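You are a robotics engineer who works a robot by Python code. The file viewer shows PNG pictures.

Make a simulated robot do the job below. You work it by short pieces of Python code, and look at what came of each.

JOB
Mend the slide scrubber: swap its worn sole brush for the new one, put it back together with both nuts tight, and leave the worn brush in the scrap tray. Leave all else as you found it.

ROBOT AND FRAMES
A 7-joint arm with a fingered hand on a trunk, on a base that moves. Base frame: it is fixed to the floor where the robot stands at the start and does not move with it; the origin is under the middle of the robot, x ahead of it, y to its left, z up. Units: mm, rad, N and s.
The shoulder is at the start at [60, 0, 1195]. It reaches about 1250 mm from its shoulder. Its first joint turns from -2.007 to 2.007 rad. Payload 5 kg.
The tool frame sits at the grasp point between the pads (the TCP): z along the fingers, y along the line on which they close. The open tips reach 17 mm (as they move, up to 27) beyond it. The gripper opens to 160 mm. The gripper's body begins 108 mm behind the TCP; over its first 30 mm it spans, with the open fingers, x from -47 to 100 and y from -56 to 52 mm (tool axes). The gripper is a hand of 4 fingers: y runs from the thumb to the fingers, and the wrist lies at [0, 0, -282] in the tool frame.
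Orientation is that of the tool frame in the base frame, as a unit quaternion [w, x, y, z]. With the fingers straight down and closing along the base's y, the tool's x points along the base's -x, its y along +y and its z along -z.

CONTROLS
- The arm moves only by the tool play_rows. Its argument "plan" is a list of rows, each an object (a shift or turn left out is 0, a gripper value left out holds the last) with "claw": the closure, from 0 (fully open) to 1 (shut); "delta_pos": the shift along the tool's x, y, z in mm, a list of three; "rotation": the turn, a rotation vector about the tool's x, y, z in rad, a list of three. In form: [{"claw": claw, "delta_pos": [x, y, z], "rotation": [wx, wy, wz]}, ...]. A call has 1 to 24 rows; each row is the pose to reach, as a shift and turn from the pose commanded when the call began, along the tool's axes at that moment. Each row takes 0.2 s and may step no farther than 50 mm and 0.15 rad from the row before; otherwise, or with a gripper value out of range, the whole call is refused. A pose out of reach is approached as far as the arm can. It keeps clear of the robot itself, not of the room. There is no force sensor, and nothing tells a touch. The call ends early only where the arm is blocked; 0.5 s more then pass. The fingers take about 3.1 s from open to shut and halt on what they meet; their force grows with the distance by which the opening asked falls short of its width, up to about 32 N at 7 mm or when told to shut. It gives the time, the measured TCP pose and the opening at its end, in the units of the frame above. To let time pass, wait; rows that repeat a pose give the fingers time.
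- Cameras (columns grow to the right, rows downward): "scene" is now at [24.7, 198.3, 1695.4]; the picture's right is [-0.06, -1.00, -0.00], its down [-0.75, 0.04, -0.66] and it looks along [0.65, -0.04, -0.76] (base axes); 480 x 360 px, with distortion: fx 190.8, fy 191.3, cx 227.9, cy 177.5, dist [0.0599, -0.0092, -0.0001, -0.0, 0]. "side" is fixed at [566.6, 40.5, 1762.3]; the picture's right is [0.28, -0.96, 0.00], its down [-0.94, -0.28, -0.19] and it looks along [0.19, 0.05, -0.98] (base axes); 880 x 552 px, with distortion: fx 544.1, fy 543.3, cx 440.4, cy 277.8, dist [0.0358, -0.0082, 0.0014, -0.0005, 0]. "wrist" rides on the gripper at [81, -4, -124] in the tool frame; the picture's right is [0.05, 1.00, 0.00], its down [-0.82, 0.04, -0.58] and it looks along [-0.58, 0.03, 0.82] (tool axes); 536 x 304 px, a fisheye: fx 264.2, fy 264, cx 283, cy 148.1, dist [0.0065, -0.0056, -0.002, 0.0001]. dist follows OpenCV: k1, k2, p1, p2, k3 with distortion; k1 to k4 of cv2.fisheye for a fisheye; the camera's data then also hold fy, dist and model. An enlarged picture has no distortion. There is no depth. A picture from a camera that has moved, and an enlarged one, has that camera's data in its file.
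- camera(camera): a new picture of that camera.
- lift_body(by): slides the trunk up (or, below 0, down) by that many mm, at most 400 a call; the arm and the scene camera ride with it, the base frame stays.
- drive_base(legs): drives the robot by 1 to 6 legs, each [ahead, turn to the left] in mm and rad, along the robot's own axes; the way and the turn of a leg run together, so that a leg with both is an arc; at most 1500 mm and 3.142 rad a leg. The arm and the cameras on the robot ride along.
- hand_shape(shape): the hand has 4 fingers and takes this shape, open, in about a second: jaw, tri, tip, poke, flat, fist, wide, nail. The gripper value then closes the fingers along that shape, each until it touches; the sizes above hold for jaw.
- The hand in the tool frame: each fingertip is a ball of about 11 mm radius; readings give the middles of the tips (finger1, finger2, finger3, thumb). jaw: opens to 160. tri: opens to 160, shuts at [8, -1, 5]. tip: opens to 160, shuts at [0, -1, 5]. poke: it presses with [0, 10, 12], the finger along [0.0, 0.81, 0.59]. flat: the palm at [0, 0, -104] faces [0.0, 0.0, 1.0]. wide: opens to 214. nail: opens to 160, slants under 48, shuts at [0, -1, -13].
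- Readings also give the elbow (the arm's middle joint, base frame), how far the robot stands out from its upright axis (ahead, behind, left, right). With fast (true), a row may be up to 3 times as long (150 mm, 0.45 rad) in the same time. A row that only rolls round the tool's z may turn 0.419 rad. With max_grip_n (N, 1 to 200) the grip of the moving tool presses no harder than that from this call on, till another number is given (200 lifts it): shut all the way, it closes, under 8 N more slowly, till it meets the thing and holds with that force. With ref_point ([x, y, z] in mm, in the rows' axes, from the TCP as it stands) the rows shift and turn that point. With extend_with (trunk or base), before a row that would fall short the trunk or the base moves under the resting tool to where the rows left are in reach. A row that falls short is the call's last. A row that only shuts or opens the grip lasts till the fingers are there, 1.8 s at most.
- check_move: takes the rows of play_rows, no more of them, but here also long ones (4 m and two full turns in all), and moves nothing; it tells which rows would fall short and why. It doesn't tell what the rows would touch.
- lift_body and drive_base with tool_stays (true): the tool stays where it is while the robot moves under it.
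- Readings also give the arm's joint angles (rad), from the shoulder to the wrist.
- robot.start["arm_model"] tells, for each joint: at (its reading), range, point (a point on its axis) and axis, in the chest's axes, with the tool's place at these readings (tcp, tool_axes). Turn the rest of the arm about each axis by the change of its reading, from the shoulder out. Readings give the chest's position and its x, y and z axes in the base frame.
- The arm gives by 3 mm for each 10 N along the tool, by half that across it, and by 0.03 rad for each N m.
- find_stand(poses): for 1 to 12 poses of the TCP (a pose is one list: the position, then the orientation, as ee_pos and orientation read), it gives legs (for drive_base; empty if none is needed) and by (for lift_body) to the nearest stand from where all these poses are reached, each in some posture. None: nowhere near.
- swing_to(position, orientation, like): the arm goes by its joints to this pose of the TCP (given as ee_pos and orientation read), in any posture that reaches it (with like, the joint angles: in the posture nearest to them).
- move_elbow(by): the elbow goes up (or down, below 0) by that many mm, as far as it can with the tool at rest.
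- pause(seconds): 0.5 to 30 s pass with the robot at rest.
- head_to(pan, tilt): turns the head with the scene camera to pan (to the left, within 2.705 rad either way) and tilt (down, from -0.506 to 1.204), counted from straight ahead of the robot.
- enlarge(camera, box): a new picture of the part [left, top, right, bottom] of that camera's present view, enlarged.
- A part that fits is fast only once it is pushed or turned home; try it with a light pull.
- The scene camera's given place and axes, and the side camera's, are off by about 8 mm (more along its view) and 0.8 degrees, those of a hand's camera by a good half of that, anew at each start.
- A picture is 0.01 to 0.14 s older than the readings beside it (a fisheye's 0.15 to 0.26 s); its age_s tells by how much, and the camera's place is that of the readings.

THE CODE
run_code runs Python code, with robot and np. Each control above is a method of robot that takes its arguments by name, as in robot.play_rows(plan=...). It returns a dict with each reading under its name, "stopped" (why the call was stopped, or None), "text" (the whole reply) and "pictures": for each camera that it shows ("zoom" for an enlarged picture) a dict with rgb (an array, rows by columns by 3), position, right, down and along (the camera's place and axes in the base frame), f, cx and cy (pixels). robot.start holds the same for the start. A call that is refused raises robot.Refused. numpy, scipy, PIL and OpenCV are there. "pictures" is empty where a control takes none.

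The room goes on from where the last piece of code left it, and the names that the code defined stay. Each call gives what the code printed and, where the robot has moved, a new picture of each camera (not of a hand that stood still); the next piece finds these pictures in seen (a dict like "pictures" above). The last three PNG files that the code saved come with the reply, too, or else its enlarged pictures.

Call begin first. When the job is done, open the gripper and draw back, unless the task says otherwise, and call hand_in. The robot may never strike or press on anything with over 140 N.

Request:
begin()

```text
The code runs in /workdir/runs/start0.
time_s: 0.0
ee_pos: [551.5, -269.7, 1042.9]
orientation: [0.0, 0.0, 1.0, 0.0]
width: 160.0
shape: jaw
fingertips: [[30.6, 90.1, 7.4], [-0.2, 89.6, 5.9], [-30.0, 90.1, 7.1], [0.2, -92.4, 3.2]]
joint angles: [0.794, 0.398, 0.353, 2.044, -0.201, 0.733, -1.888]
elbow: [229.8, -152.9, 1639.7]
trunk travel left (down, up): [-550.0, 440.0]
robot x, y, heading: [3.1, 2.1, 0.002]
stands out: [617.0, 310.0, 350.0, 377.0]
chest position: [-0.3, -0.1, 1194.5]
chest axes: [[1.0, 0.0, -0.0001], [0.0, 1.0, 0.0001], [0.0001, -0.0001, 1.0]]
head pan, tilt: [-0.056, 0.857]
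at 0 s; pictures: scene, wrist, side
```

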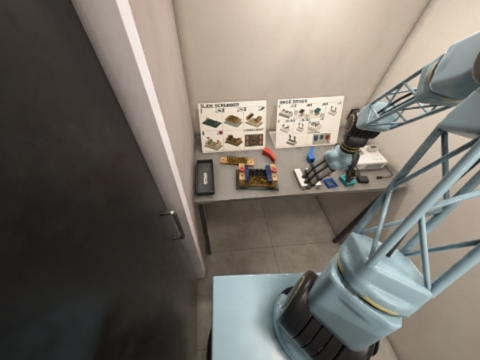

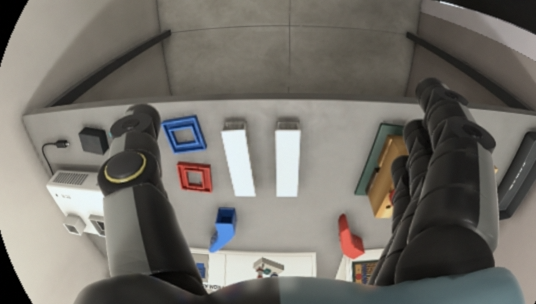

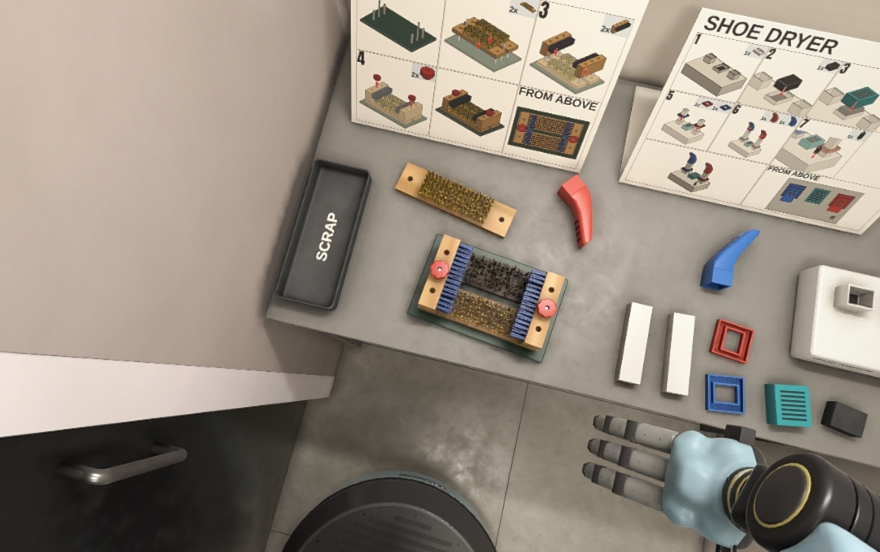

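```python
from PIL import Image
import json
print({k:v for k,v in robot.start.items() if k not in('pictures','text')})
def sv(p,n,s=1):
    im=Image.fromarray(p['rgb'])
    if s!=1: im=im.resize((int(im.width*s),int(im.height*s)),Image.LANCZOS)
    im.save(n)
r=robot.enlarge(camera='side',box=[390,220,590,380]); z1=r['pictures']['zoom']; sv(z1,'a.png'); print({k:v for k,v in z1.items() if k!='rgb'},z1['rgb'].shape)
r=robot.enlarge(camera='side',box=[340,0,660,180]); sv(r['pictures']['zoom'],'b.png')
r=robot.enlarge(camera='scene',box=[190,92,275,160]); sv(r['pictures']['zoom'],'c.png')
```

```text
{'stopped': None, 'time_s': 0.0, 'ee_pos': [551.5, -269.7, 1042.9], 'orientation': [0.0, 0.0, 1.0, 0.0], 'width': 160.0, 'shape': 'jaw', 'fingertips': [[30.6, 90.1, 7.4], [-0.2, 89.6, 5.9], [-30.0, 90.1, 7.1], [0.2, -92.4, 3.2]], 'joint angles': [0.794, 0.398, 0.353, 2.044, -0.201, 0.733, -1.888], 'elbow': [229.8, -152.9, 1639.7], 'trunk travel left (down, up)': [-550.0, 440.0], 'robot x, y, heading': [3.1, 2.1, 0.002], 'stands out': [617.0, 310.0, 350.0, 377.0], 'chest position': [-0.3, -0.1, 1194.5], 'chest axes': [[1.0, 0.0, -0.0001], [0.0, 1.0, 0.0001], [0.0001, -0.0001, 1.0]], 'head pan, tilt': [-0.056, 0.857], 'arm_model': {'at': [0.79482, 0.39741, 0.35168, 2.04396, -0.20141, 0.73234, -1.88862], 'range': [[-1.95477, 1.95477], [-0.31416, 2.70526], [-2.56563, 2.56563], [0.03491, 2.56563], [-2.86234, 2.86234], [-2.00713, 2.00713], [-3.00197, 3.00197]], 'point': [[59.9, 0.1, -99.9], [59.9, 0.1, 0.1], [100.5, -41.3, 138.2], [232.0, -154.1, 444.7], [352.9, -202.9, 363.4], [551.9, -268.5, 130.4], [551.9, -268.6, 60.4]], 'axis': [[0.0001, -0.0001, -1.0], [0.7137, 0.7004, 0.0], [0.271, -0.2762, 0.9221], [0.4475, 0.8843, 0.1333], [0.6351, -0.2093, -0.7436], [0.3125, 0.9499, -0.0005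], [-0.0001, -0.0004, -1.0]], 'slides': [False, False, False, False, False, False, False], 'tcp': [551.9, -268.7, -151.3], 'tool_axes': [[-1.0, 0.0, 0.0001], [0.0, 1.0, -0.0004], [-0.0001, -0.0004, -1.0]]}}
{'position': array([ 566.6,   40.5, 1762.3]), 'right': array([ 0.2812, -0.9596,  0.    ]), 'down': array([-0.9415, -0.2759, -0.1936]), 'along': array([ 0.1858,  0.0545, -0.9811]), 'f': 1865.3, 'cx': 270.4, 'cy': 198.4, 'age_s': 0.045} (548, 880, 3)
at 0 s; pictures: a.png, b.png, c.png
```

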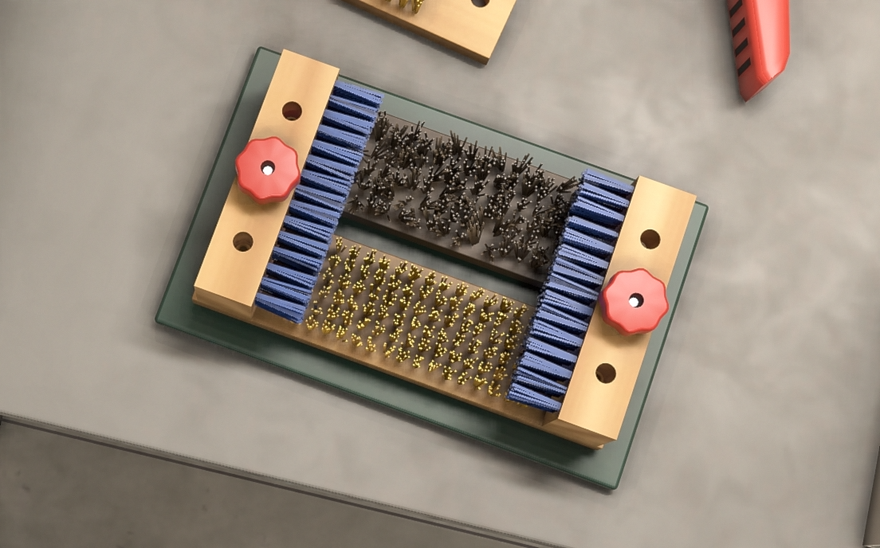

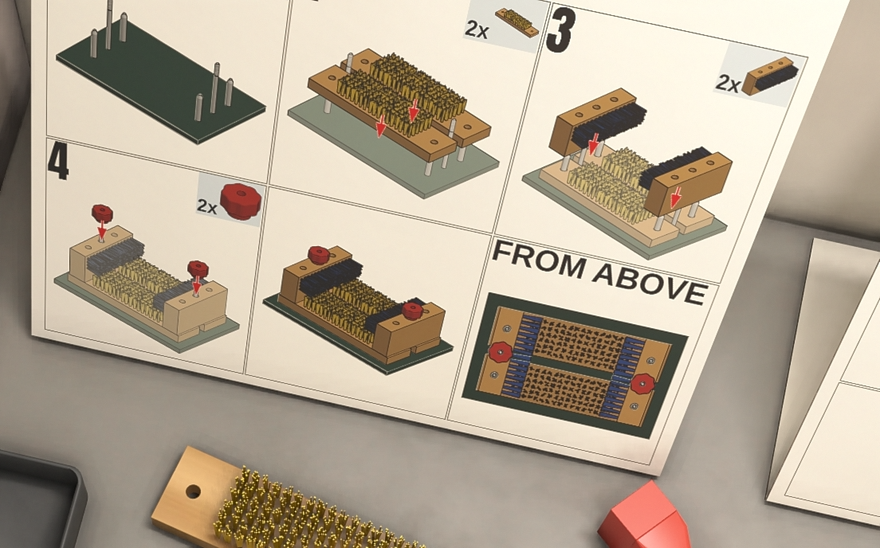

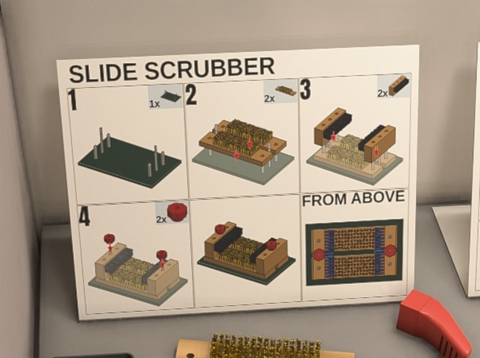

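```python
r=robot.enlarge(camera='scene',box=[215,145,295,205]); z2=r['pictures']['zoom']; sv(z2,'a.png',2); print({k:v for k,v in z2.items() if k!='rgb'},z2['rgb'].shape)
r=robot.enlarge(camera='side',box=[260,130,620,330]); z3=r['pictures']['zoom'];sv(z3,'b.png');print({k:v for k,v in z3.items() if k!='rgb'},z3['rgb'].shape)
r=robot.enlarge(camera='side',box=[345,0,505,100]); sv(r['pictures']['zoom'],'c.png')
for k,p in robot.start['pictures'].items(): print(k,{a:b for a,b in p.items() if a!='rgb'})
```

```text
{'position': array([  24.7,  198.3, 1695.4]), 'right': array([-5.600e-02, -9.984e-01, -1.000e-04]), 'down': array([-0.7544,  0.0423, -0.6551]), 'along': array([ 0.6541, -0.0366, -0.7556]), 'f': 1144.6, 'cx': 78.8, 'cy': 194.1, 'age_s': 0.038} (358, 480, 3)
{'position': array([ 566.6,   40.5, 1762.3]), 'right': array([ 0.2812, -0.9596,  0.    ]), 'down': array([-0.9415, -0.2759, -0.1936]), 'along': array([ 0.1858,  0.0545, -0.9811]), 'f': 1335.1, 'cx': 440.7, 'cy': 391.4, 'age_s': 0.045} (548, 880, 3)
scene {'position': array([  24.7,  198.3, 1695.4]), 'right': array([-5.600e-02, -9.984e-01, -1.000e-04]), 'down': array([-0.7544,  0.0423, -0.6551]), 'along': array([ 0.6541, -0.0366, -0.7556]), 'f': 190.8, 'cx': 227.9, 'cy': 177.5, 'fy': 191.3, 'dist': array([ 0.0599, -0.0092, -0.0001, -0.    ,  0.    ]), 'model': 'radial', 'age_s': 0.038}
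wrist {'position': array([ 471.3, -273.4, 1167.2]), 'right': array([-5.200e-02,  9.987e-01,  5.000e-04]), 'down': array([0.8155, 0.0422, 0.5773]), 'along': array([ 0.5764,  0.0305, -0.8166]), 'f': 264.2, 'cx': 283.0, 'cy': 148.1, 'fy': 264.0, 'dist': array([ 0.0065, -0.0056, -0.002 ,  0.0001]), 'model': 'fisheye', 'age_s': 0.207}
side {'position': array([ 566.6,   40.5, 1762.3]), 'right': array([ 0.2812, -0.9596,  0.    ]), 'down': array([-0.9415, -0.2759, -0.1936]), 'along': array([ 0.1858,  0.0545, -0.9811]), 'f': 544.1, 'cx': 440.4, 'cy': 277.8, 'fy': 543.3, 'dist': array([ 0.0358, -0.0082,  0.0014, -0.0005,  0.    ]), 'model': 'radial', 'age_s': 0.045}
at 0 s; pictures: a.png, b.png, c.png
```

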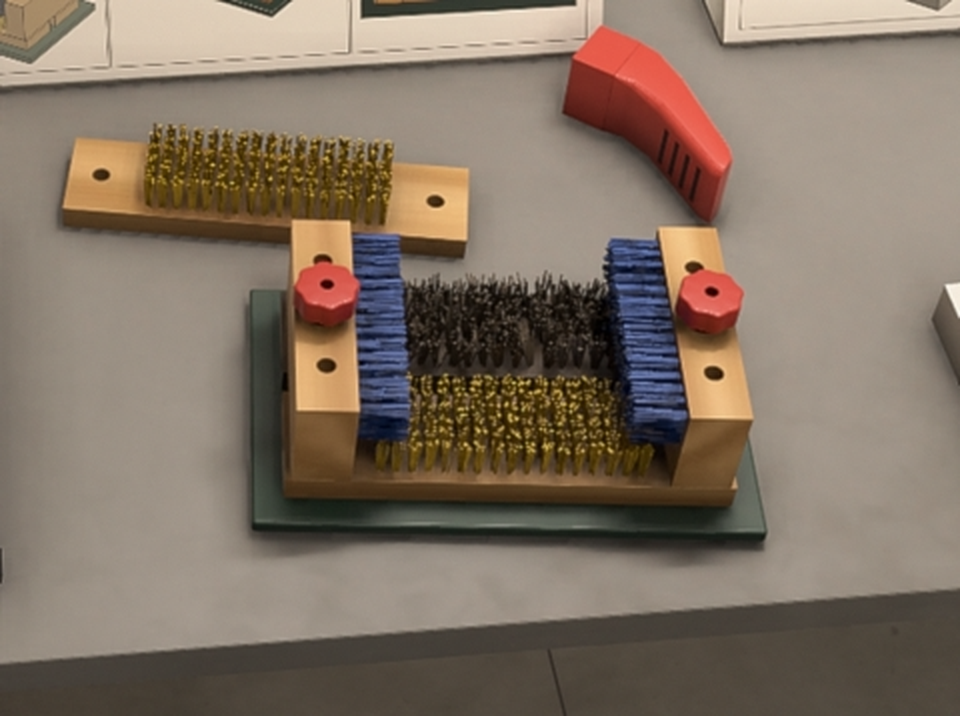

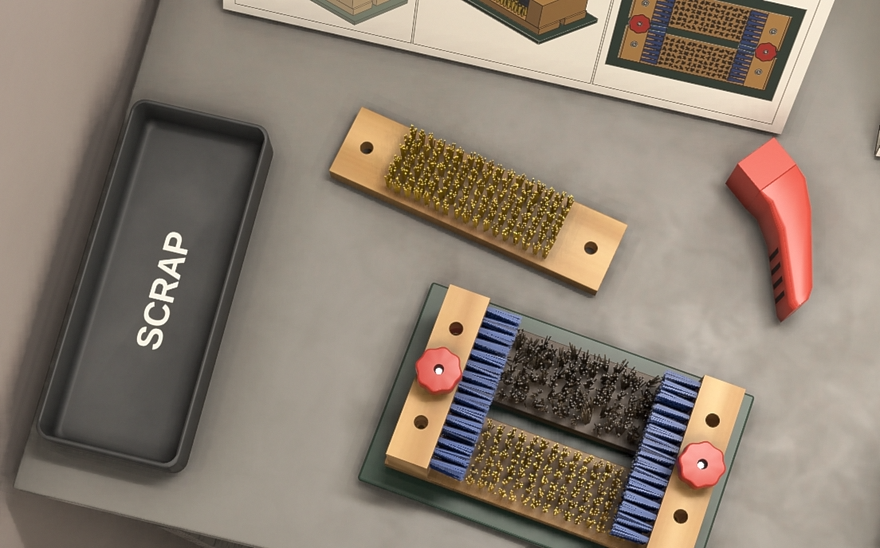

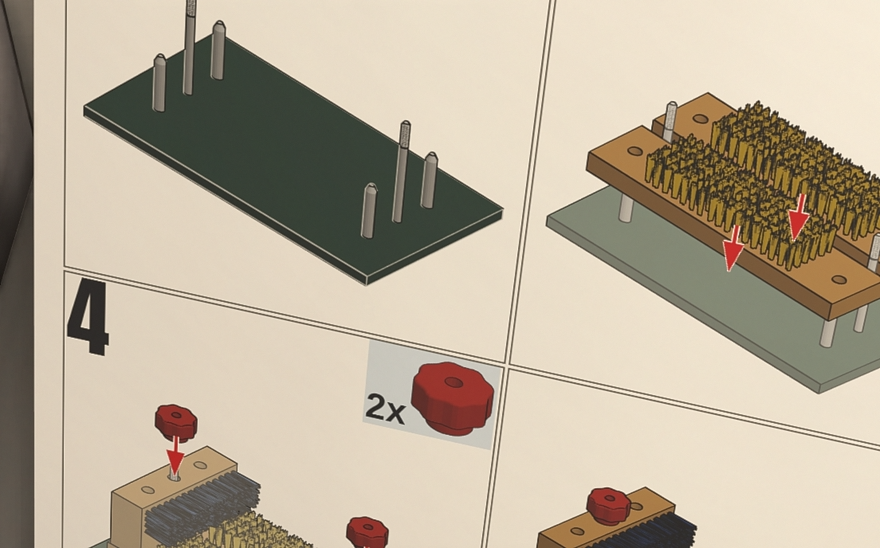

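```python
import cv2
from scipy.spatial.transform import Rotation as Rot
np.set_printoptions(precision=2,suppress=True,linewidth=160)
def camR(p): return np.stack([p['right'],p['down'],p['along']],1)
def ray(p,uv):
    uv=np.array(uv,float)
    if 'dist' in p and p.get('dist') is not None:
        K=np.array([[p['f'],0,p['cx']],[0,p['fy'],p['cy']],[0,0,1.]])
        if p['model']=='fisheye': n=cv2.fisheye.undistortPoints(uv.reshape(1,1,2),K,np.array(p['dist'],float)).ravel()
        else: n=cv2.undistortPoints(uv.reshape(1,1,2),K,np.array(p['dist'],float)).ravel()
    else: n=np.array([(uv[0]-p['cx'])/p['f'],(uv[1]-p['cy'])/p['f']])
    d=camR(p)@np.array([n[0],n[1],1.]); return np.array(p['position'],float),d/np.linalg.norm(d)
def proj(p,X):
    X=np.atleast_2d(np.array(X,float)); c=(X-p['position'])@camR(p)
    if 'dist' in p and p.get('dist') is not None:
        K=np.array([[p['f'],0,p['cx']],[0,p['fy'],p['cy']],[0,0,1.]])
        if p['model']=='fisheye': return cv2.fisheye.projectPoints(c.reshape(-1,1,3),np.zeros(3),np.zeros(3),K,np.array(p['dist'],float))[0].reshape(-1,2)
        return cv2.projectPoints(c,np.zeros(3),np.zeros(3),K,np.array(p['dist'],float))[0].reshape(-1,2)
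    return np.stack([p['cx']+p['f']*c[:,0]/c[:,2],p['cy']+p['f']*c[:,1]/c[:,2]],1)
def tri(*obs):
    A=np.zeros((3,3));b=np.zeros(3);rs=[ray(p,uv) for p,uv in obs]
    for o,d in rs:
        M=np.eye(3)-np.outer(d,d);A+=M;b+=M@o
    X=np.linalg.solve(A,b)
    return X,[round(float(np.linalg.norm(np.cross(X-o,d))),2) for o,d in rs]
def onz(p,uv,z):
    o,d=ray(p,uv); return o+d*(z-o[2])/d[2]
pts={'nutL':((267,167),(327,285)),'nutR':((636,300),(712,292)),'hLn':((242,241),(326,365)),'hRn':((605,373),(714,373)),'hLf':((291,111),(322,260)),'hRf':((650,239),(694,267)),
'baseNL':((156,320),(251,524)),'baseNR':((617,487),(767,535)),'baseFL':((259,47),(251,291)),
'sideL_nl':((195,287),(296,411)),'sideL_nr':((252,307),(360,412)),'sideL_fl':((283,49),(292,221)),'sideR_nr':((616,440),(752,419)),'sideR_nl':((558,419),(690,418)),'sideR_fr':((697,196),(716,228))}
for k,(a,b) in pts.items(): print(k,*tri((z1,a),(z2,np.array(b)/2)))
for k,(a,b) in {'newL':((366,148),(101,175)),'newR':((591,248),(435,201)),'newFL':((362,107),(76,139)),'newFR':((627,225),(469,168)),'newNR':((595,290),(466,241)),'newNL':((330,171),(63,209))}.items(): print(k,*tri((z3,a),(z2,np.array(b)/2)))
```

```text
nutL [733.17  86.72 945.32] [4.85, 4.85]
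nutR [722.25 -87.22 941.08] [4.83, 4.83]
hLn [700.8   89.31 927.35] [4.58, 4.58]
hRn [689.68 -84.58 922.7 ] [4.72, 4.72]
hLf [764.98  84.69 928.64] [4.74, 4.74]
hRf [754.62 -89.   923.77] [4.77, 4.77]
baseNL [662.6  123.31 862.36] [3.68, 3.68]
baseNR [ 648.22 -113.15  854.86] [4.37, 4.37]
baseFL [807.18 112.64 864.88] [4.98, 4.98]
sideL_nl [674.95 104.5  926.61] [3.81, 3.81]
sideL_nr [673.39  76.76 926.01] [4.28, 4.28]
sideL_fl [792.42  96.31 927.78] [4.98, 4.98]
sideR_nr [662.21 -96.27 922.18] [4.14, 4.14]
sideR_nl [663.91 -68.88 922.79] [4.12, 4.12]
sideR_fr [ 780.31 -105.05  922.88] [4.86, 4.86]
newL [885.77 184.34 873.88] [5.17, 5.17]
newR [861.48  13.42 868.65] [5.08, 5.08]
newFL [914.64 196.24 873.04] [5.07, 5.07]
newFR [884.32  -6.88 869.32] [5.65, 5.65]
newNR [833.09   2.13 867.64] [5.83, 5.83]
newNL [862.98 204.25 872.61] [4.7, 4.7]
at 0 s; pictures: none, as the robot has not moved
```

```python
def q2R(q): return Rot.from_quat([q[1],q[2],q[3],q[0]]).as_matrix()
def R2q(R):
    q=Rot.from_matrix(R).as_quat(); return [float(q[3]),float(q[0]),float(q[1]),float(q[2])]
R0=q2R([0,0,1,0])
def Rz(a): return Rot.from_rotvec([0,0,a]).as_matrix()
def Rd(yaw_deg): return Rz(np.radians(yaw_deg))@R0
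class S: pass
S.p=np.array(robot.start['ee_pos'],float); S.R=q2R(robot.start['orientation']); S.claw=0.; S.r=robot.start
def yaw_of(R): M=R@R0.T; return np.degrees(np.arctan2(M[1,0],M[0,0]))
def rep(r=None):
    r=r or S.r
    Rm=q2R(r['orientation']); e=np.array(r['ee_pos'])-S.p
    print('t',r['time_s'],'pos',r['ee_pos'],'err',e,'roterr(deg,base)',np.degrees(Rot.from_matrix(Rm@S.R.T).as_rotvec()),'yaw %.1f'%yaw_of(Rm),'w',r['width'],'stopped',r['stopped'])
    print('   tips',r['fingertips'],'q',r['joint angles'])
def rows_for(poses):
    rows=[]
    for p,R,c in poses:
        row={'delta_pos':[float(v) for v in S.R.T@(np.array(p)-S.p)],'rotation':[float(v) for v in Rot.from_matrix(S.R.T@R).as_rotvec()]}
        if c is not None: row['claw']=float(c)
        rows.append(row)
    return rows
def play(poses,**kw):
    for i in range(0,len(poses),24):
        ch=poses[i:i+24]
        r=robot.play_rows(plan=rows_for(ch),**kw); S.r=r
        S.p=np.array(ch[-1][0],float);S.R=ch[-1][1]
        for _,_,c in ch:
            if c is not None: S.claw=c
        if r['stopped']:
            print('STOPPED',r['stopped'],r['text']); S.p=np.array(r['ee_pos'],float);S.R=q2R(r['orientation']); raise RuntimeError('stopped')
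    return r
def path(p,R,step=30,astep=0.12,claw=None,p0=None,R0_=None):
    p0=S.p if p0 is None else p0; Ra=S.R if R0_ is None else R0_
    p=np.array(p,float); rv=Rot.from_matrix(Ra.T@R).as_rotvec()
    n=max(1,int(np.ceil(max(np.linalg.norm(p-p0)/step,np.linalg.norm(rv)/astep)-1e-9)))
    return [(p0+(p-p0)*k/n,Ra@Rot.from_rotvec(rv*k/n).as_matrix(),claw) for k in range(1,n+1)]
def go(p=None,R=None,step=30,astep=0.12,claw=None,hold=0,**kw):
    p=S.p if p is None else p; R=S.R if R is None else R
    ps=path(p,R,step,astep,claw); ps+= [ps[-1]]*hold
    return play(ps,**kw)
def grip(c,hold=1,**kw):
    return play([(S.p,S.R,c)]*hold,**kw)
r=robot.hand_shape(shape='tip'); print(r['text'])
for c in [0,0.3,0.5,0.7,0.8,0.9,1.0]:
    r=grip(c,2); print(c,r['time_s'],r['width'],r['fingertips'])
```

```text
time_s: 0.9
ee_pos: [551.5, -269.7, 1042.9]
orientation: [0.0, 0.0, 1.0, 0.0]
width: 160.0
shape: tip
fingertips: [[29.7, 117.7, -9.7], [-0.2, 89.6, 5.9], [-29.7, 118.2, -9.1], [0.3, -93.3, 4.0]]
joint angles: [0.794, 0.398, 0.353, 2.044, -0.201, 0.733, -1.888]
elbow: [229.8, -152.9, 1639.7]
trunk travel left (down, up): [-550.0, 440.0]
robot x, y, heading: [3.1, 2.1, 0.002]
stands out: [617.0, 310.0, 350.0, 377.0]
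chest position: [-0.3, -0.1, 1194.5]
chest axes: [[1.0, 0.0, -0.0001], [0.0, 1.0, 0.0001], [0.0001, -0.0001, 1.0]]
head pan, tilt: [-0.056, 0.857]
0 1.8 160.0 [[30.3, 125.3, -14.7], [-0.2, 89.6, 5.9], [-30.2, 125.2, -14.8], [0.3, -93.3, 4.0]]
0.3 3.8 110.5 [[30.3, 125.3, -14.7], [0.0, 66.2, 7.0], [-30.2, 125.2, -14.8], [0.4, -68.0, 4.7]]
0.5 5.3 78.7 [[29.1, 124.0, -15.6], [-0.1, 51.0, 6.1], [-29.4, 123.8, -15.4], [0.4, -51.9, 4.2]]
0.7 6.8 45.3 [[30.1, 124.0, -14.1], [0.0, 32.6, 6.6], [-29.5, 124.0, -13.5], [0.4, -35.7, 3.6]]
0.8 8.1 30.8 [[30.1, 124.0, -14.1], [0.3, 25.1, 5.5], [-29.5, 124.0, -13.5], [0.3, -28.9, 5.0]]
0.9 9.6 17.5 [[30.0, 124.7, -13.8], [-0.4, 18.1, 5.4], [-30.3, 125.3, -14.3], [0.1, -20.2, 3.7]]
1.0 11.1 0.3 [[30.5, 116.9, -8.0], [0.0, 7.1, 5.6], [-30.2, 116.9, -8.0], [0.0, -10.1, 2.3]]
at 11 s; pictures: scene, wrist, side
```

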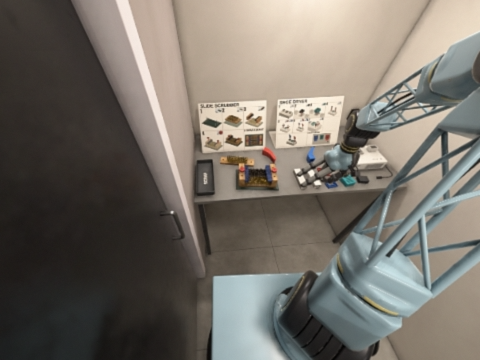

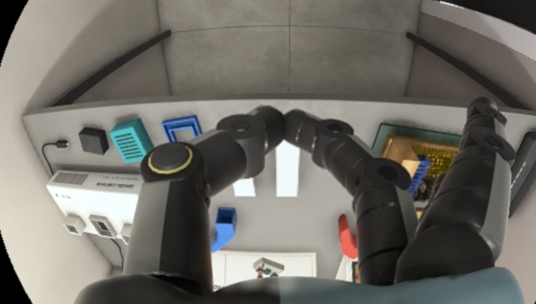

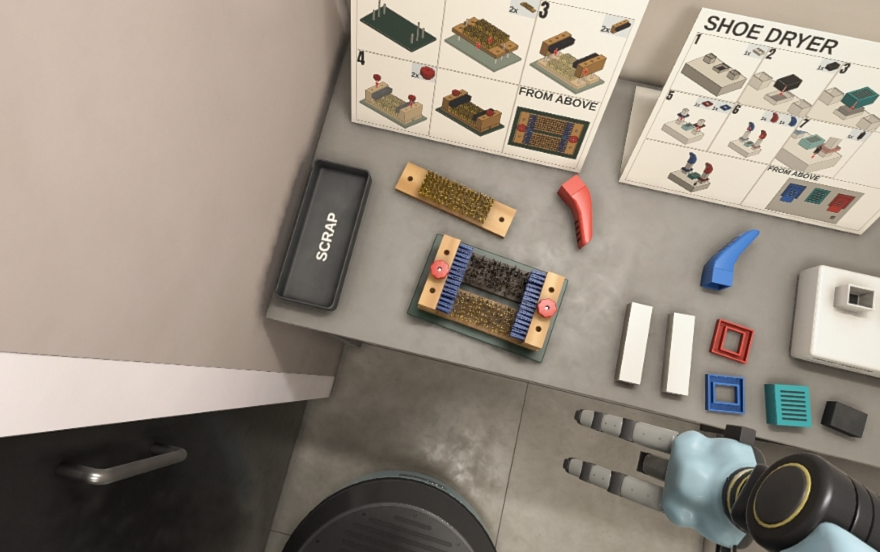

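```python
for sh in ['tri','nail','jaw']:
    r=robot.hand_shape(shape=sh); S.claw=0
    for c in [0.5,0.7,0.8,0.9]:
        r=grip(c,2); print(sh,c,r['time_s'],r['width'],r['fingertips'])
    if sh!='jaw':
        grip(0.8,2); sv(robot.camera(camera='wrist')['pictures']['wrist'],sh+'.png',1.5)
grip(0,2); rep()
```

```text
tri 0.5 14.4 80.5 [[29.7, 49.5, 7.0], [0.6, 50.1, 6.1], [-29.8, 124.5, -15.8], [0.5, -52.7, 5.9]]
tri 0.7 15.8 46.8 [[31.1, 33.2, 6.3], [-0.2, 34.4, 5.7], [-29.8, 124.5, -15.8], [-0.1, -36.1, 4.1]]
tri 0.8 17.4 32.7 [[29.9, 26.4, 5.8], [0.5, 26.7, 6.1], [-29.7, 120.5, -10.5], [0.1, -27.9, 4.7]]
tri 0.9 18.9 16.0 [[30.2, 18.4, 6.0], [1.0, 18.4, 6.5], [-29.7, 123.7, -15.0], [-0.4, -20.0, 4.4]]
nail 0.5 23.4 81.0 [[29.7, 124.8, -15.3], [0.4, 49.6, 6.1], [-30.5, 121.5, -12.8], [-0.4, -53.6, 4.3]]
nail 0.7 25.1 48.9 [[29.5, 126.6, -16.1], [-0.1, 34.1, -12.4], [-30.0, 124.9, -14.8], [0.1, -37.1, -14.7]]
nail 0.8 26.9 30.2 [[30.0, 123.8, -14.1], [-0.1, 26.0, -11.7], [-30.0, 124.9, -14.8], [0.0, -28.2, -14.2]]
nail 0.9 28.4 14.9 [[29.9, 125.3, -14.7], [-0.1, 18.4, -12.4], [-29.8, 120.8, -10.5], [-0.3, -19.4, -14.6]]
jaw 0.5 33.1 79.2 [[30.3, 49.2, 5.2], [0.2, 49.9, 7.6], [-29.9, 50.0, 6.0], [0.3, -52.5, 4.2]]
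jaw 0.7 34.8 48.1 [[29.8, 34.1, 6.1], [-0.9, 34.3, 7.3], [-29.8, 33.7, 4.6], [-0.4, -37.0, 3.4]]
jaw 0.8 36.1 29.8 [[30.1, 25.6, 6.4], [0.8, 26.2, 7.3], [-30.4, 26.1, 6.3], [0.5, -26.7, 4.9]]
jaw 0.9 37.5 16.6 [[28.9, 17.5, 6.3], [-0.3, 18.5, 5.9], [-30.2, 18.4, 6.3], [0.4, -18.2, 3.6]]
t 40.4 pos [551.5, -269.7, 1042.9] err [0. 0. 0.] roterr(deg,base) [0. 0. 0.] yaw 0.0 w 159.5 stopped None
   tips [[29.7, 90.6, 6.7], [-0.4, 91.2, 6.3], [-30.2, 90.4, 6.9], [-0.5, -92.6, 4.0]] q [0.794, 0.398, 0.353, 2.044, -0.201, 0.733, -1.888]
at 40 s; pictures: scene, wrist, side, tri.png, nail.png
```

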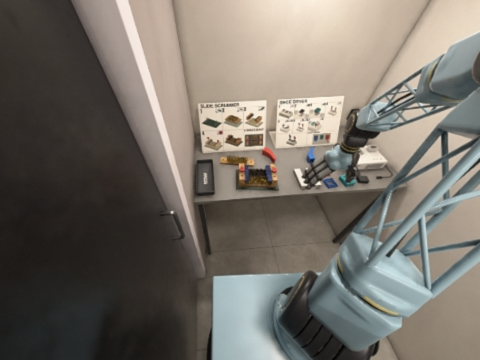

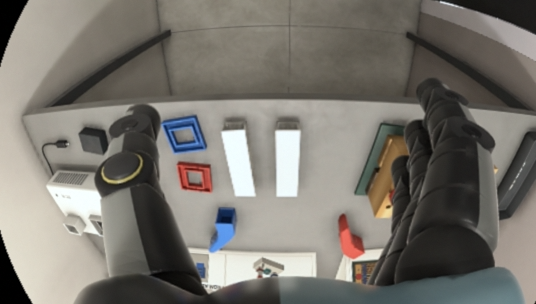

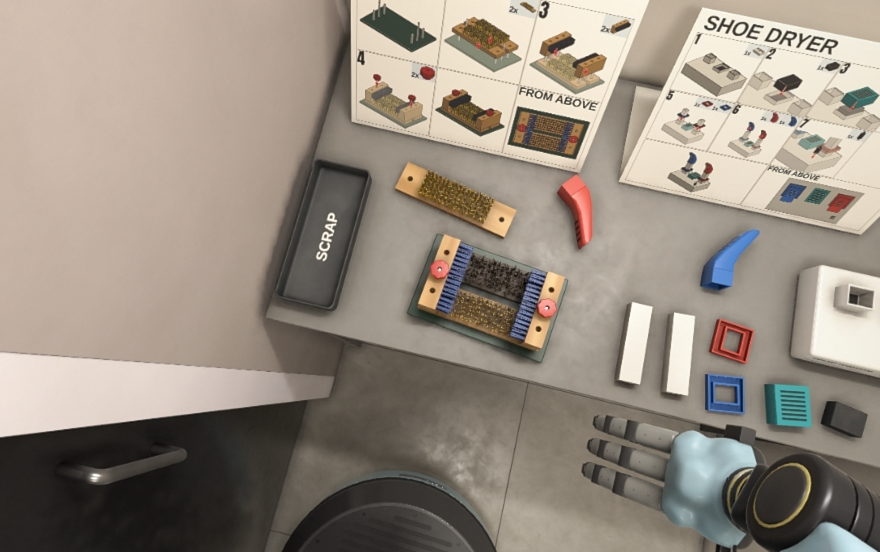

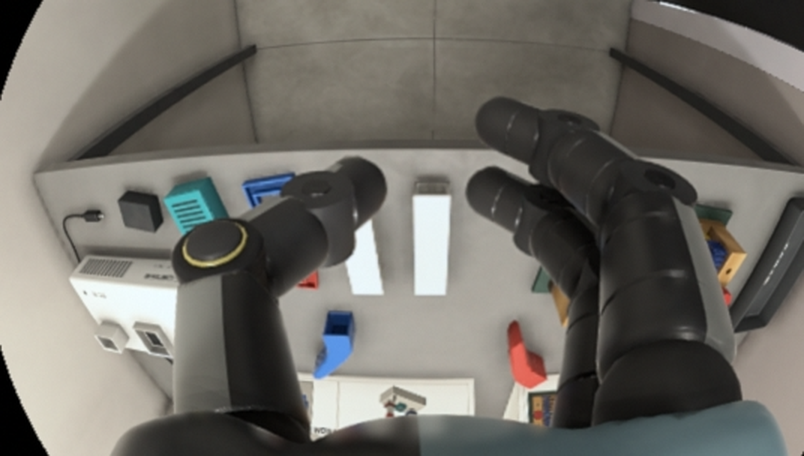

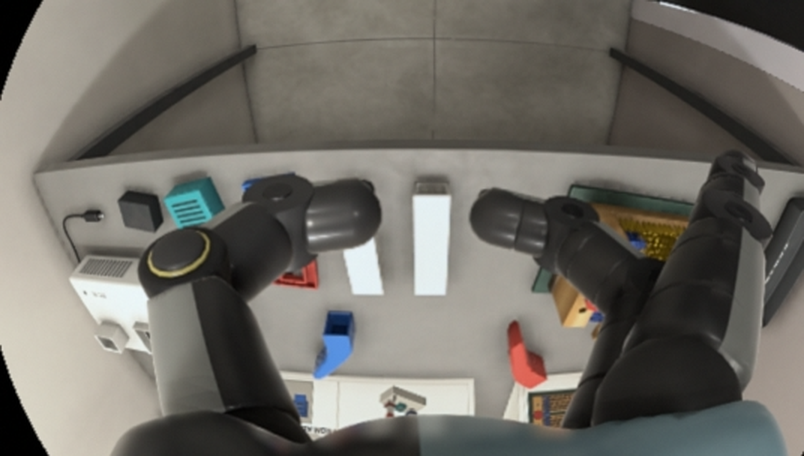

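```python
views=[]
def snap(name=None,box=None,scale=1):
    if box is None:
        r=robot.camera(camera='wrist'); p=r['pictures']['wrist']
    else:
        r=robot.enlarge(camera='wrist',box=box); p=r['pictures']['zoom']
    p=dict(p); p['ee']=np.array(S.r['ee_pos'],float); p['eR']=q2R(S.r['orientation']); p['cp']=S.p.copy(); p['cR']=S.R.copy()
    if name: sv(p,name,scale)
    return p
go([600,-150,1060],step=40); go([725,0,1040],step=40,hold=2); rep()
v=snap('a.png',[133,60,433,240]); print({k:x for k,x in v.items() if k!='rgb'},v['rgb'].shape); views.append(v)
print(robot.camera(camera='wrist')['text'])
```

```text
t 43.4 pos [726.3, 1.0, 1039.6] err [ 1.3  1.  -0.4] roterr(deg,base) [0.   0.11 0.11] yaw 0.1 w 160.1 stopped None
   tips [[29.7, 90.6, 6.7], [-0.4, 91.2, 6.3], [-30.2, 90.4, 6.9], [-0.5, -92.6, 4.0]] q [0.283, 0.578, 0.382, 1.759, -0.274, 0.857, -1.346]
{'position': array([ 645.6,   -2.4, 1163.5]), 'right': array([-0.05,  1.  , -0.  ]), 'down': array([0.82, 0.04, 0.58]), 'along': array([ 0.58,  0.03, -0.82]), 'f': 401.0, 'cx': 267.8, 'cy': 264.1, 'age_s': 0.181, 'ee': array([ 726.3,    1. , 1039.6]), 'eR': array([[-1., -0., -0.],
       [-0.,  1., -0.],
       [ 0.,  0., -1.]]), 'cp': array([ 725.,    0., 1040.]), 'cR': array([[-1.,  0.,  0.],
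       [ 0.,  1.,  0.],
       [ 0.,  0., -1.]])} (536, 536, 3)
taken
at 43 s; pictures: scene, wrist, side, a.png
```

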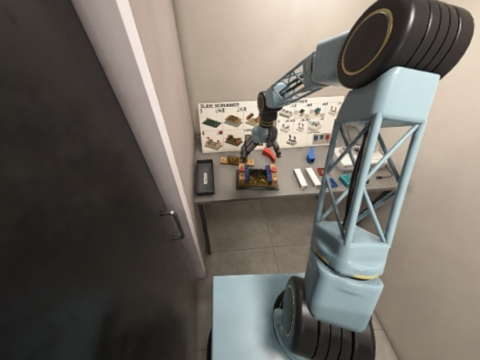

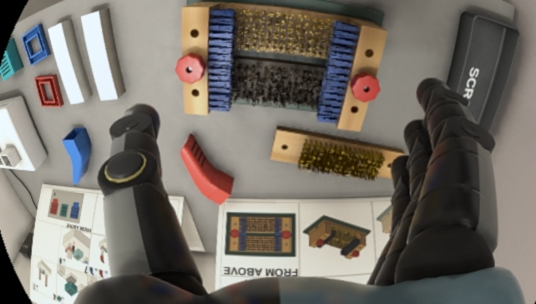

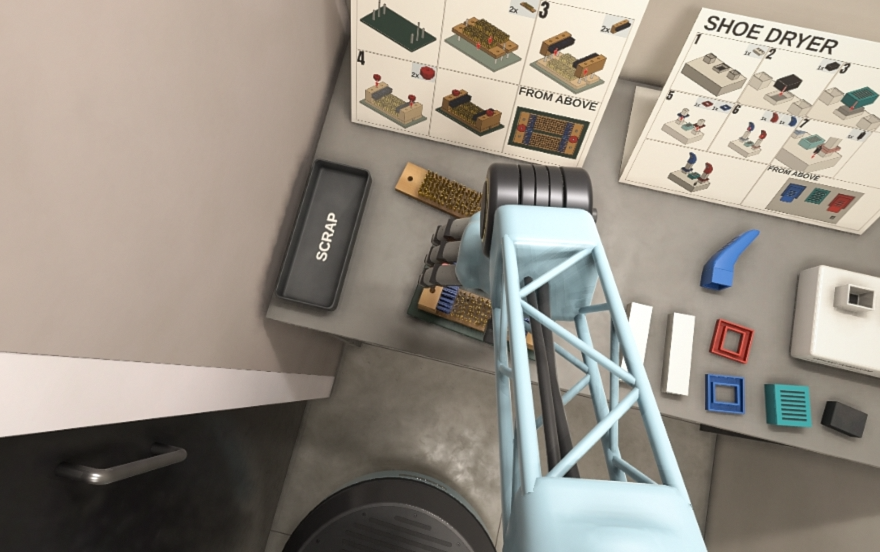

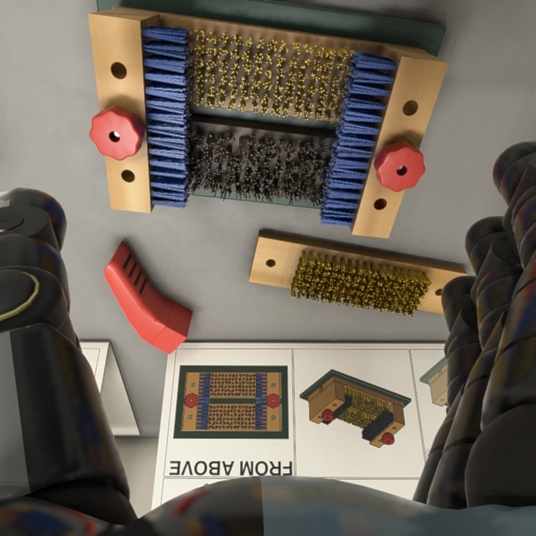

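```python
raw=snap()
# rough fix of feature positions from this view + side view
F={}
for k,(a,b) in {'hLn':((242,241),(410,107)),'hRn':((605,373),(118,70)),'hLf':((291,111),(381,203)),'hRf':((650,239),(128,176)),'nutL':((267,167),(401,171)),'nutR':((636,300),(114,136))}.items():
    X,e=tri((z1,a),(v,b)); print(k,X,e, onz(v,b,925 if k[0]=='h' else 943)); F[k]=onz(v,b,925 if k[0]=='h' else 943)
def zoom_at(X,half=45,name=None):
    rw=snap(); uv=proj(rw,X)[0]
    l=int(np.clip(uv[0]-half,0,536-2*half)); t=int(np.clip(uv[1]-half,0,304-2*half))
    return snap(name,[l,t,l+2*half,t+2*half])
zz=zoom_at(F['hLn'],name='a.png'); print({k:x for k,x in zz.items() if k!='rgb'},proj(zz,F['hLn']))
zz=zoom_at(F['nutR'],name='b.png'); print(proj(zz,F['nutR']))
```

```text
hLn [709.91  96.62 880.98] [0.21, 0.21] [700.07  81.16 925.  ]
hRn [688.25 -78.34 935.57] [0.9, 0.9] [689.28 -81.99 925.  ]
hLf [777.12  90.63 888.83] [1.45, 1.45] [760.82  77.62 925.  ]
hRf [756.2  -87.26 915.8 ] [2.28, 2.28] [750.55 -85.68 925.  ]
nutL [744.11  93.01 906.22] [1.61, 1.61] [731.27  78.74 943.  ]
nutR [722.27 -83.81 939.72] [1.92, 1.92] [719.52 -83.6  943.  ]
{'position': array([ 645.6,   -2.4, 1163.5]), 'right': array([-0.05,  1.  , -0.  ]), 'down': array([0.82, 0.04, 0.58]), 'along': array([ 0.58,  0.03, -0.82]), 'f': 1176.8, 'cx': -182.0, 'cy': 768.5, 'age_s': 0.181, 'ee': array([ 726.3,    1. , 1039.6]), 'eR': array([[-1., -0., -0.],
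       [-0.,  1., -0.],
       [ 0.,  0., -1.]]), 'cp': array([ 725.,    0., 1040.]), 'cR': array([[-1.,  0.,  0.],
       [ 0.,  1.,  0.],
       [ 0.,  0., -1.]])} [[235.37 307.49]]
[[306.75 303.52]]
at 43 s; pictures: a.png, b.png
```

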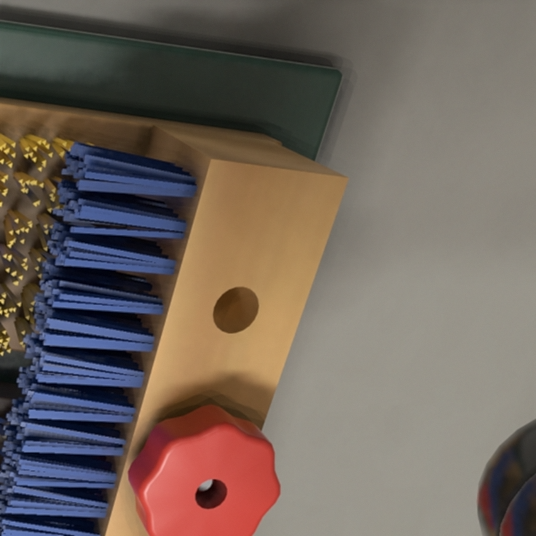

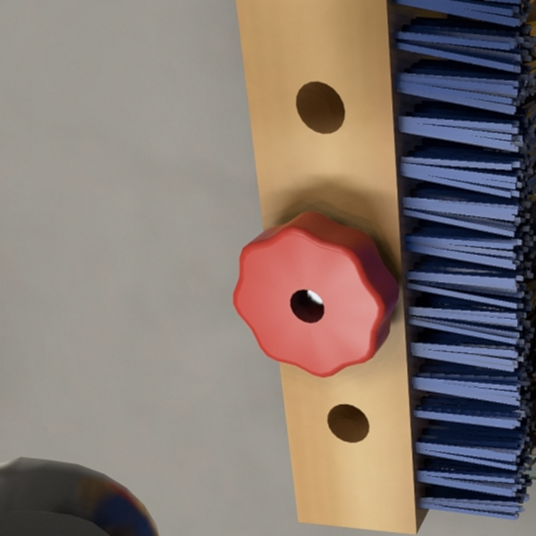

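```python
from scipy import ndimage as ni
def find_hole(p,X,rmm=4.3,search=9):
    uv=proj(p,X)[0]; c=(np.array(X)-p['position'])@camR(p); s=p['f']/c[2]
    g=p['rgb'][...,0].astype(float); H,W=g.shape
    yy,xx=np.mgrid[:H,:W]; rr=np.hypot(xx-uv[0],yy-uv[1])
    m=rr<search*s
    if m.sum()<50: return None
    bg=np.percentile(g[m],75); b=(g<0.68*bg)
    lab,n=ni.label(b); best=None
    for i in np.unique(lab[m]):
        if i==0: continue
        mk=ni.binary_fill_holes(lab==i); a=mk.sum(); ex=np.pi*(rmm*s)**2
        if a<0.3*ex or a>1.7*ex: continue
        if mk[0].any() or mk[-1].any() or mk[:,0].any() or mk[:,-1].any(): continue
        cs=cv2.findContours(mk.astype(np.uint8),cv2.RETR_EXTERNAL,cv2.CHAIN_APPROX_NONE)[0][0]
        if len(cs)<8: continue
        (cx,cy),(w,h),ang=cv2.fitEllipse(cs); fill=a/(np.pi*(w+1)*(h+1)/4)
        if abs(fill-1)>0.06: continue
        d=np.hypot(cx-uv[0],cy-uv[1])
        if best is None or d<best[0]: best=(d,np.array([cx,cy]),(w+1)/s,(h+1)/s)
    return best
F['newL']=np.array([882,178,870.]);F['newR']=np.array([860,10,870.])
print(onz(v,(271,263),870),onz(v,(439,292),870))
F['newR']=onz(v,(271,263),870);F['newL']=onz(v,(439,292),870)
obs=[]
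def collect(keys,tag):
    rw=snap(); tiles=[]
    for k in keys:
        uv=proj(rw,F[k])[0]
        if not(20<uv[0]<516 and 8<uv[1]<260): continue
        z=zoom_at(F[k],half=40); b=find_hole(z,F[k],rmm=2.9 if k.startswith('nut') else 4.3,search=12 if not k.startswith('nut') else 8)
        im=z['rgb'].copy()
        if b is not None:
            obs.append((k,z,b[1],tag)); cv2.drawMarker(im,tuple(int(round(t)) for t in b[1]),(0,255,0),0,30,2)
        cv2.putText(im,f'{tag}{k}',(5,40),0,1.5,(255,255,0),3)
        tiles.append(cv2.resize(im,(150,150),interpolation=cv2.INTER_AREA))
    return tiles
def sheet(rows,name):
    n=max(len(r) for r in rows); h,w=rows[0][0].shape[:2]
    Image.fromarray(np.vstack([np.hstack(r+[np.zeros((h,w,3),np.uint8)]*(n-len(r))) for r in rows if r])).save(name)
rows=[]; keys=list(F)
for i,(p,y) in enumerate([([725,0,1040],0),([670,0,1000],0),([690,-60,1010],-40),([720,-30,1000],-90),([750,-20,1020],-135),([760,0,1020],-180),([730,30,1000],-225)]):
    go(p,Rd(y),step=30,astep=0.14,hold=2); rep(); rows.append(collect(keys,str(i)))
sheet(rows,'a.png')
```

```text
[851.27  10.6  870.  ] [876.21 170.4  870.  ]
t 44.0 pos [726.4, 1.0, 1039.4] err [ 1.4  1.  -0.6] roterr(deg,base) [0.   0.11 0.11] yaw 0.1 w 160.1 stopped None
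   tips [[29.7, 90.6, 6.7], [-0.4, 91.2, 6.3], [-30.2, 90.4, 6.9], [-0.5, -92.6, 4.0]] q [0.283, 0.578, 0.382, 1.761, -0.274, 0.857, -1.346]
t 45.2 pos [671.5, 1.5, 999.2] err [ 1.5  1.5 -0.8] roterr(deg,base) [0.   0.11 0.11] yaw 0.1 w 160.1 stopped None
   tips [[29.7, 90.6, 6.7], [-0.4, 91.2, 6.3], [-30.2, 90.4, 6.9], [-0.5, -92.6, 4.0]] q [0.293, 0.541, 0.372, 1.934, -0.288, 0.719, -1.321]
t 46.6 pos [690.4, -58.3, 1010.7] err [0.4 1.7 0.7] roterr(deg,base) [ 0.25  0.03 -0.13] yaw -40.1 w 160.1 stopped None
   tips [[29.7, 90.6, 6.7], [-0.4, 91.2, 6.3], [-30.2, 90.4, 6.9], [-0.5, -92.6, 4.0]] q [0.251, 0.539, 0.201, 1.869, -0.143, 0.749, -0.843]
t 48.7 pos [720.6, -28.5, 1001.5] err [0.6 1.5 1.5] roterr(deg,base) [-0.08  0.08 -0.16] yaw -90.2 w 160.1 stopped None
   tips [[29.7, 90.6, 6.7], [-0.4, 91.2, 6.3], [-30.2, 90.4, 6.9], [-0.5, -92.6, 4.0]] q [0.031, 0.586, -0.016, 1.792, 0.014, 0.763, -0.052]
t 50.4 pos [750.8, -19.8, 1019.9] err [ 0.8  0.2 -0.1] roterr(deg,base) [-0.03  0.36  0.03] yaw -135.0 w 160.1 stopped None
   tips [[29.7, 90.6, 6.7], [-0.4, 91.2, 6.3], [-30.2, 90.4, 6.9], [-0.5, -92.6, 4.0]] q [-0.124, 0.62, -0.209, 1.696, 0.162, 0.846, 0.63]
t 52.2 pos [760.4, 1.1, 1020.2] err [0.4 1.1 0.2] roterr(deg,base) [-0.34 -0.11 -0.23] yaw 179.8 w 160.1 stopped None
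   tips [[29.7, 90.6, 6.7], [-0.4, 91.2, 6.3], [-30.2, 90.4, 6.9], [-0.5, -92.6, 4.0]] q [-0.288, 0.658, -0.398, 1.672, 0.309, 0.873, 1.339]
t 54.1 pos [730.8, 30.6, 1001.2] err [0.8 0.6 1.2] roterr(deg,base) [ 0.12 -0.3  -0.03] yaw 135.0 w 160.1 stopped None
   tips [[29.7, 90.6, 6.7], [-0.4, 91.2, 6.3], [-30.2, 90.4, 6.9], [-0.5, -92.6, 4.0]] q [-0.464, 0.674, -0.571, 1.772, 0.478, 0.834, 2.021]
at 54 s; pictures: scene, wrist, side, a.png
```

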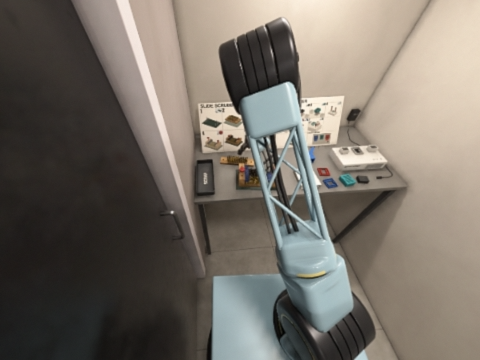

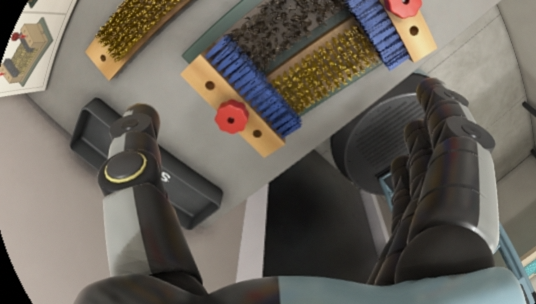

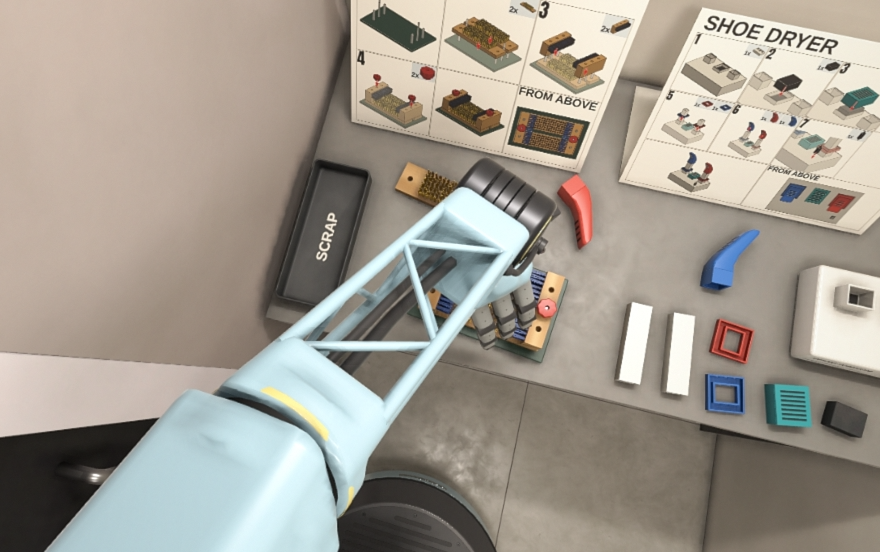

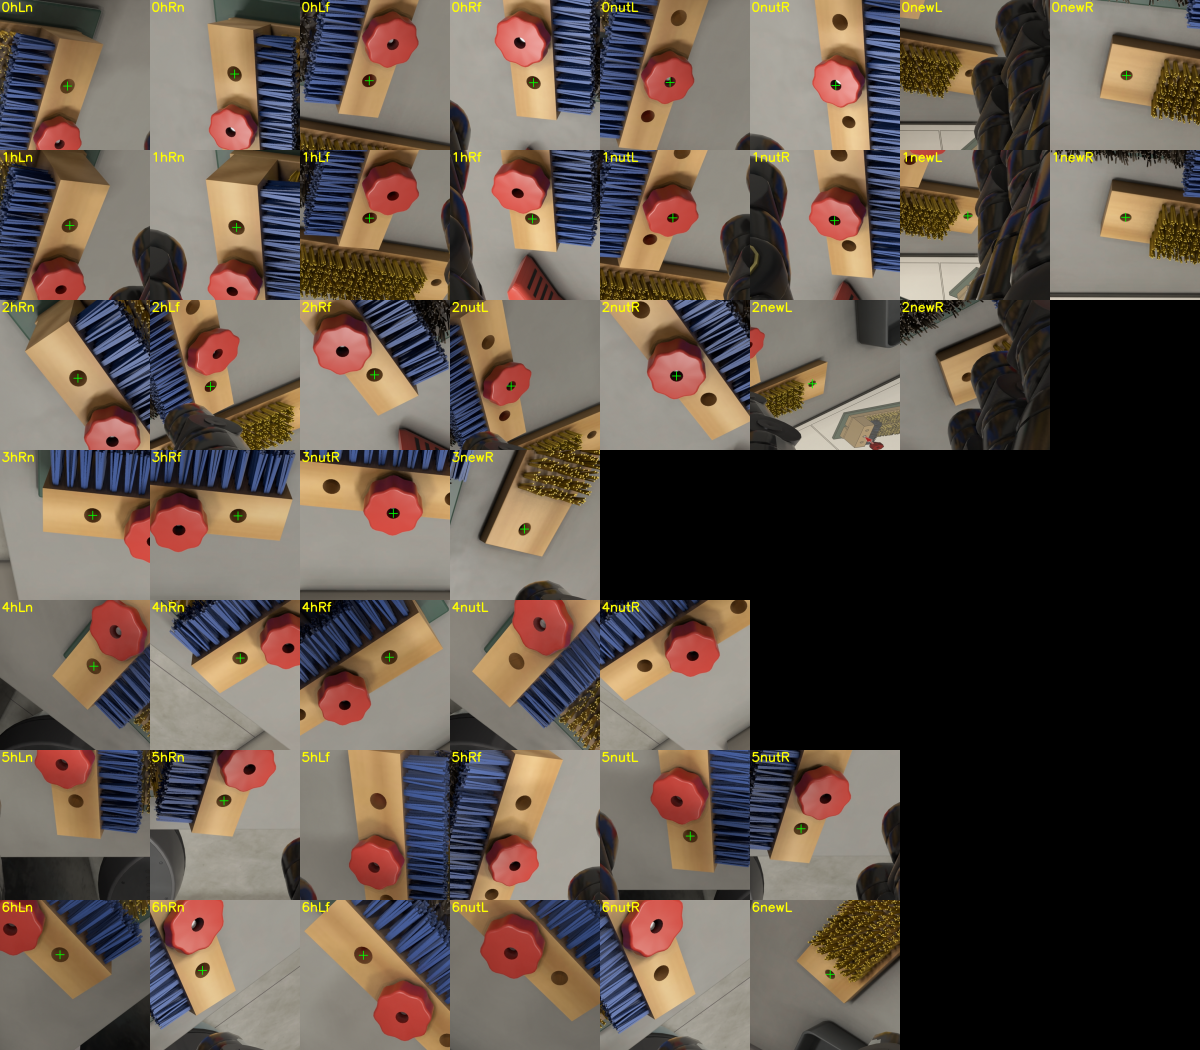

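```python
from scipy.optimize import least_squares
obs=[o for o in obs if not(o[3]=='5' and o[0].startswith('nut'))]
# nominal mount
Ts=[(o[1]['eR'].T@(o[1]['position']-o[1]['ee']),o[1]['eR'].T@camR(o[1])) for o in obs]
t_nom=np.mean([t for t,_ in Ts],0); R_nom=Rot.from_matrix([R for _,R in Ts]).mean().as_matrix(); print(t_nom,np.std([t for t,_ in Ts],0)); print(R_nom)
def fix(p,he,use='meas'):
    q=dict(p); P,R=(p['ee'],p['eR']) if use=='meas' else (p['cp'],p['cR'])
    Rc=R@R_nom@Rot.from_rotvec(he[3:6]).as_matrix()
    q['position']=P+R@(t_nom+he[:3]); q['right'],q['down'],q['along']=Rc.T; return q
def BA(obs,use,pri=True):
    ks=sorted(set(o[0] for o in obs))
    def res(x):
        he=x[:6]; out=[]
        for k,p,uv,tag in obs:
            q=fix(p,he,use); X=x[6+3*ks.index(k):9+3*ks.index(k)]; o,d=ray(q,uv); e=(X-o)-d*((X-o)@d); out+=list(e)
        return np.r_[out,he[:3]/4*0.5,he[3:]/0.008*0.5]
    x0=np.r_[np.zeros(6),np.concatenate([F[k] for k in ks])]
    s=least_squares(res,x0,loss='soft_l1',f_scale=1.0,x_scale=np.r_[1,1,1,.004,.004,.004,np.ones(3*len(ks))])
    e=s.fun[:-6].reshape(-1,3)
    print(use,'he',s.x[:3],np.degrees(s.x[3:6]),'rms',np.sqrt((e**2).sum(1).mean()))
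    for t in sorted(set(o[3] for o in obs)): 
        ee=np.array([e[i] for i,o in enumerate(obs) if o[3]==t]); print('  view',t,ee.mean(0),ee.std(0))
    G={k:s.x[6+3*i:9+3*i] for i,k in enumerate(ks)}
    for k in G: print('  ',k,G[k])
    return s.x[:6],G
he,G=BA(obs,'meas'); he2,G2=BA(obs,'cmd')
```

```text
[  81.2    -4.33 -124.74] [0.47 0.96 1.28]
[[ 0.05 -0.81 -0.58]
 [ 1.    0.04  0.03]
 [ 0.   -0.58  0.82]]
meas he [ 3.69 -0.7  -0.75] [-0.92 -0.05  0.05] rms 0.6751021169168825
  view 0 [0.29 0.66 0.04] [0.3  0.18 0.23]
  view 1 [ 0.21 -0.34  0.25] [0.09 0.32 0.17]
  view 2 [-0.57 -0.18 -0.3 ] [0.22 0.21 0.11]
  view 3 [ 0.06  0.1  -0.04] [0.07 0.03 0.07]
  view 4 [-0.15  0.4  -0.05] [0.12 0.22 0.13]
  view 5 [ 0.32 -0.48 -0.02] [0. 0. 0.]
  view 6 [-0.17 -0.52 -0.14] [0.16 0.5  0.29]
   hLf [772.66  83.73 907.44]
   hLn [705.98  87.83 907.62]
   hRf [760.   -93.02 908.23]
   hRn [693.73 -87.97 908.66]
   newL [898.24 185.37 848.35]
   newR [869.82  10.58 848.96]
   nutL [738.75  85.43 927.26]
   nutR [726.8  -90.6  927.18]
cmd he [ 1.07 -1.34 -0.  ] [-0.31  0.32 -0.46] rms 0.6166198160735299
  view 0 [0.44 0.62 0.02] [0.36 0.4  0.14]
  view 1 [-0.01 -0.39  0.02] [0.08 0.19 0.19]
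  view 2 [-0.4   0.16 -0.18] [0.32 0.15 0.21]
  view 3 [-0.01 -0.12  0.09] [0.14 0.06 0.04]
  view 4 [-0.25  0.13  0.1 ] [0.21 0.11 0.07]
  view 5 [ 0.02 -0.46  0.17] [0. 0. 0.]
  view 6 [ 0.11 -0.27 -0.07] [0.28 0.34 0.19]
   hLf [770.63  82.97 905.56]
   hLn [704.38  87.04 905.52]
   hRf [760.54 -94.01 905.09]
   hRn [694.05 -89.55 905.83]
   newL [894.9  186.   844.97]
   newR [870.23  11.22 844.06]
   nutL [737.01  84.47 925.47]
   nutR [727.33 -91.97 924.44]
at 54 s; pictures: none, as the robot has not moved
```

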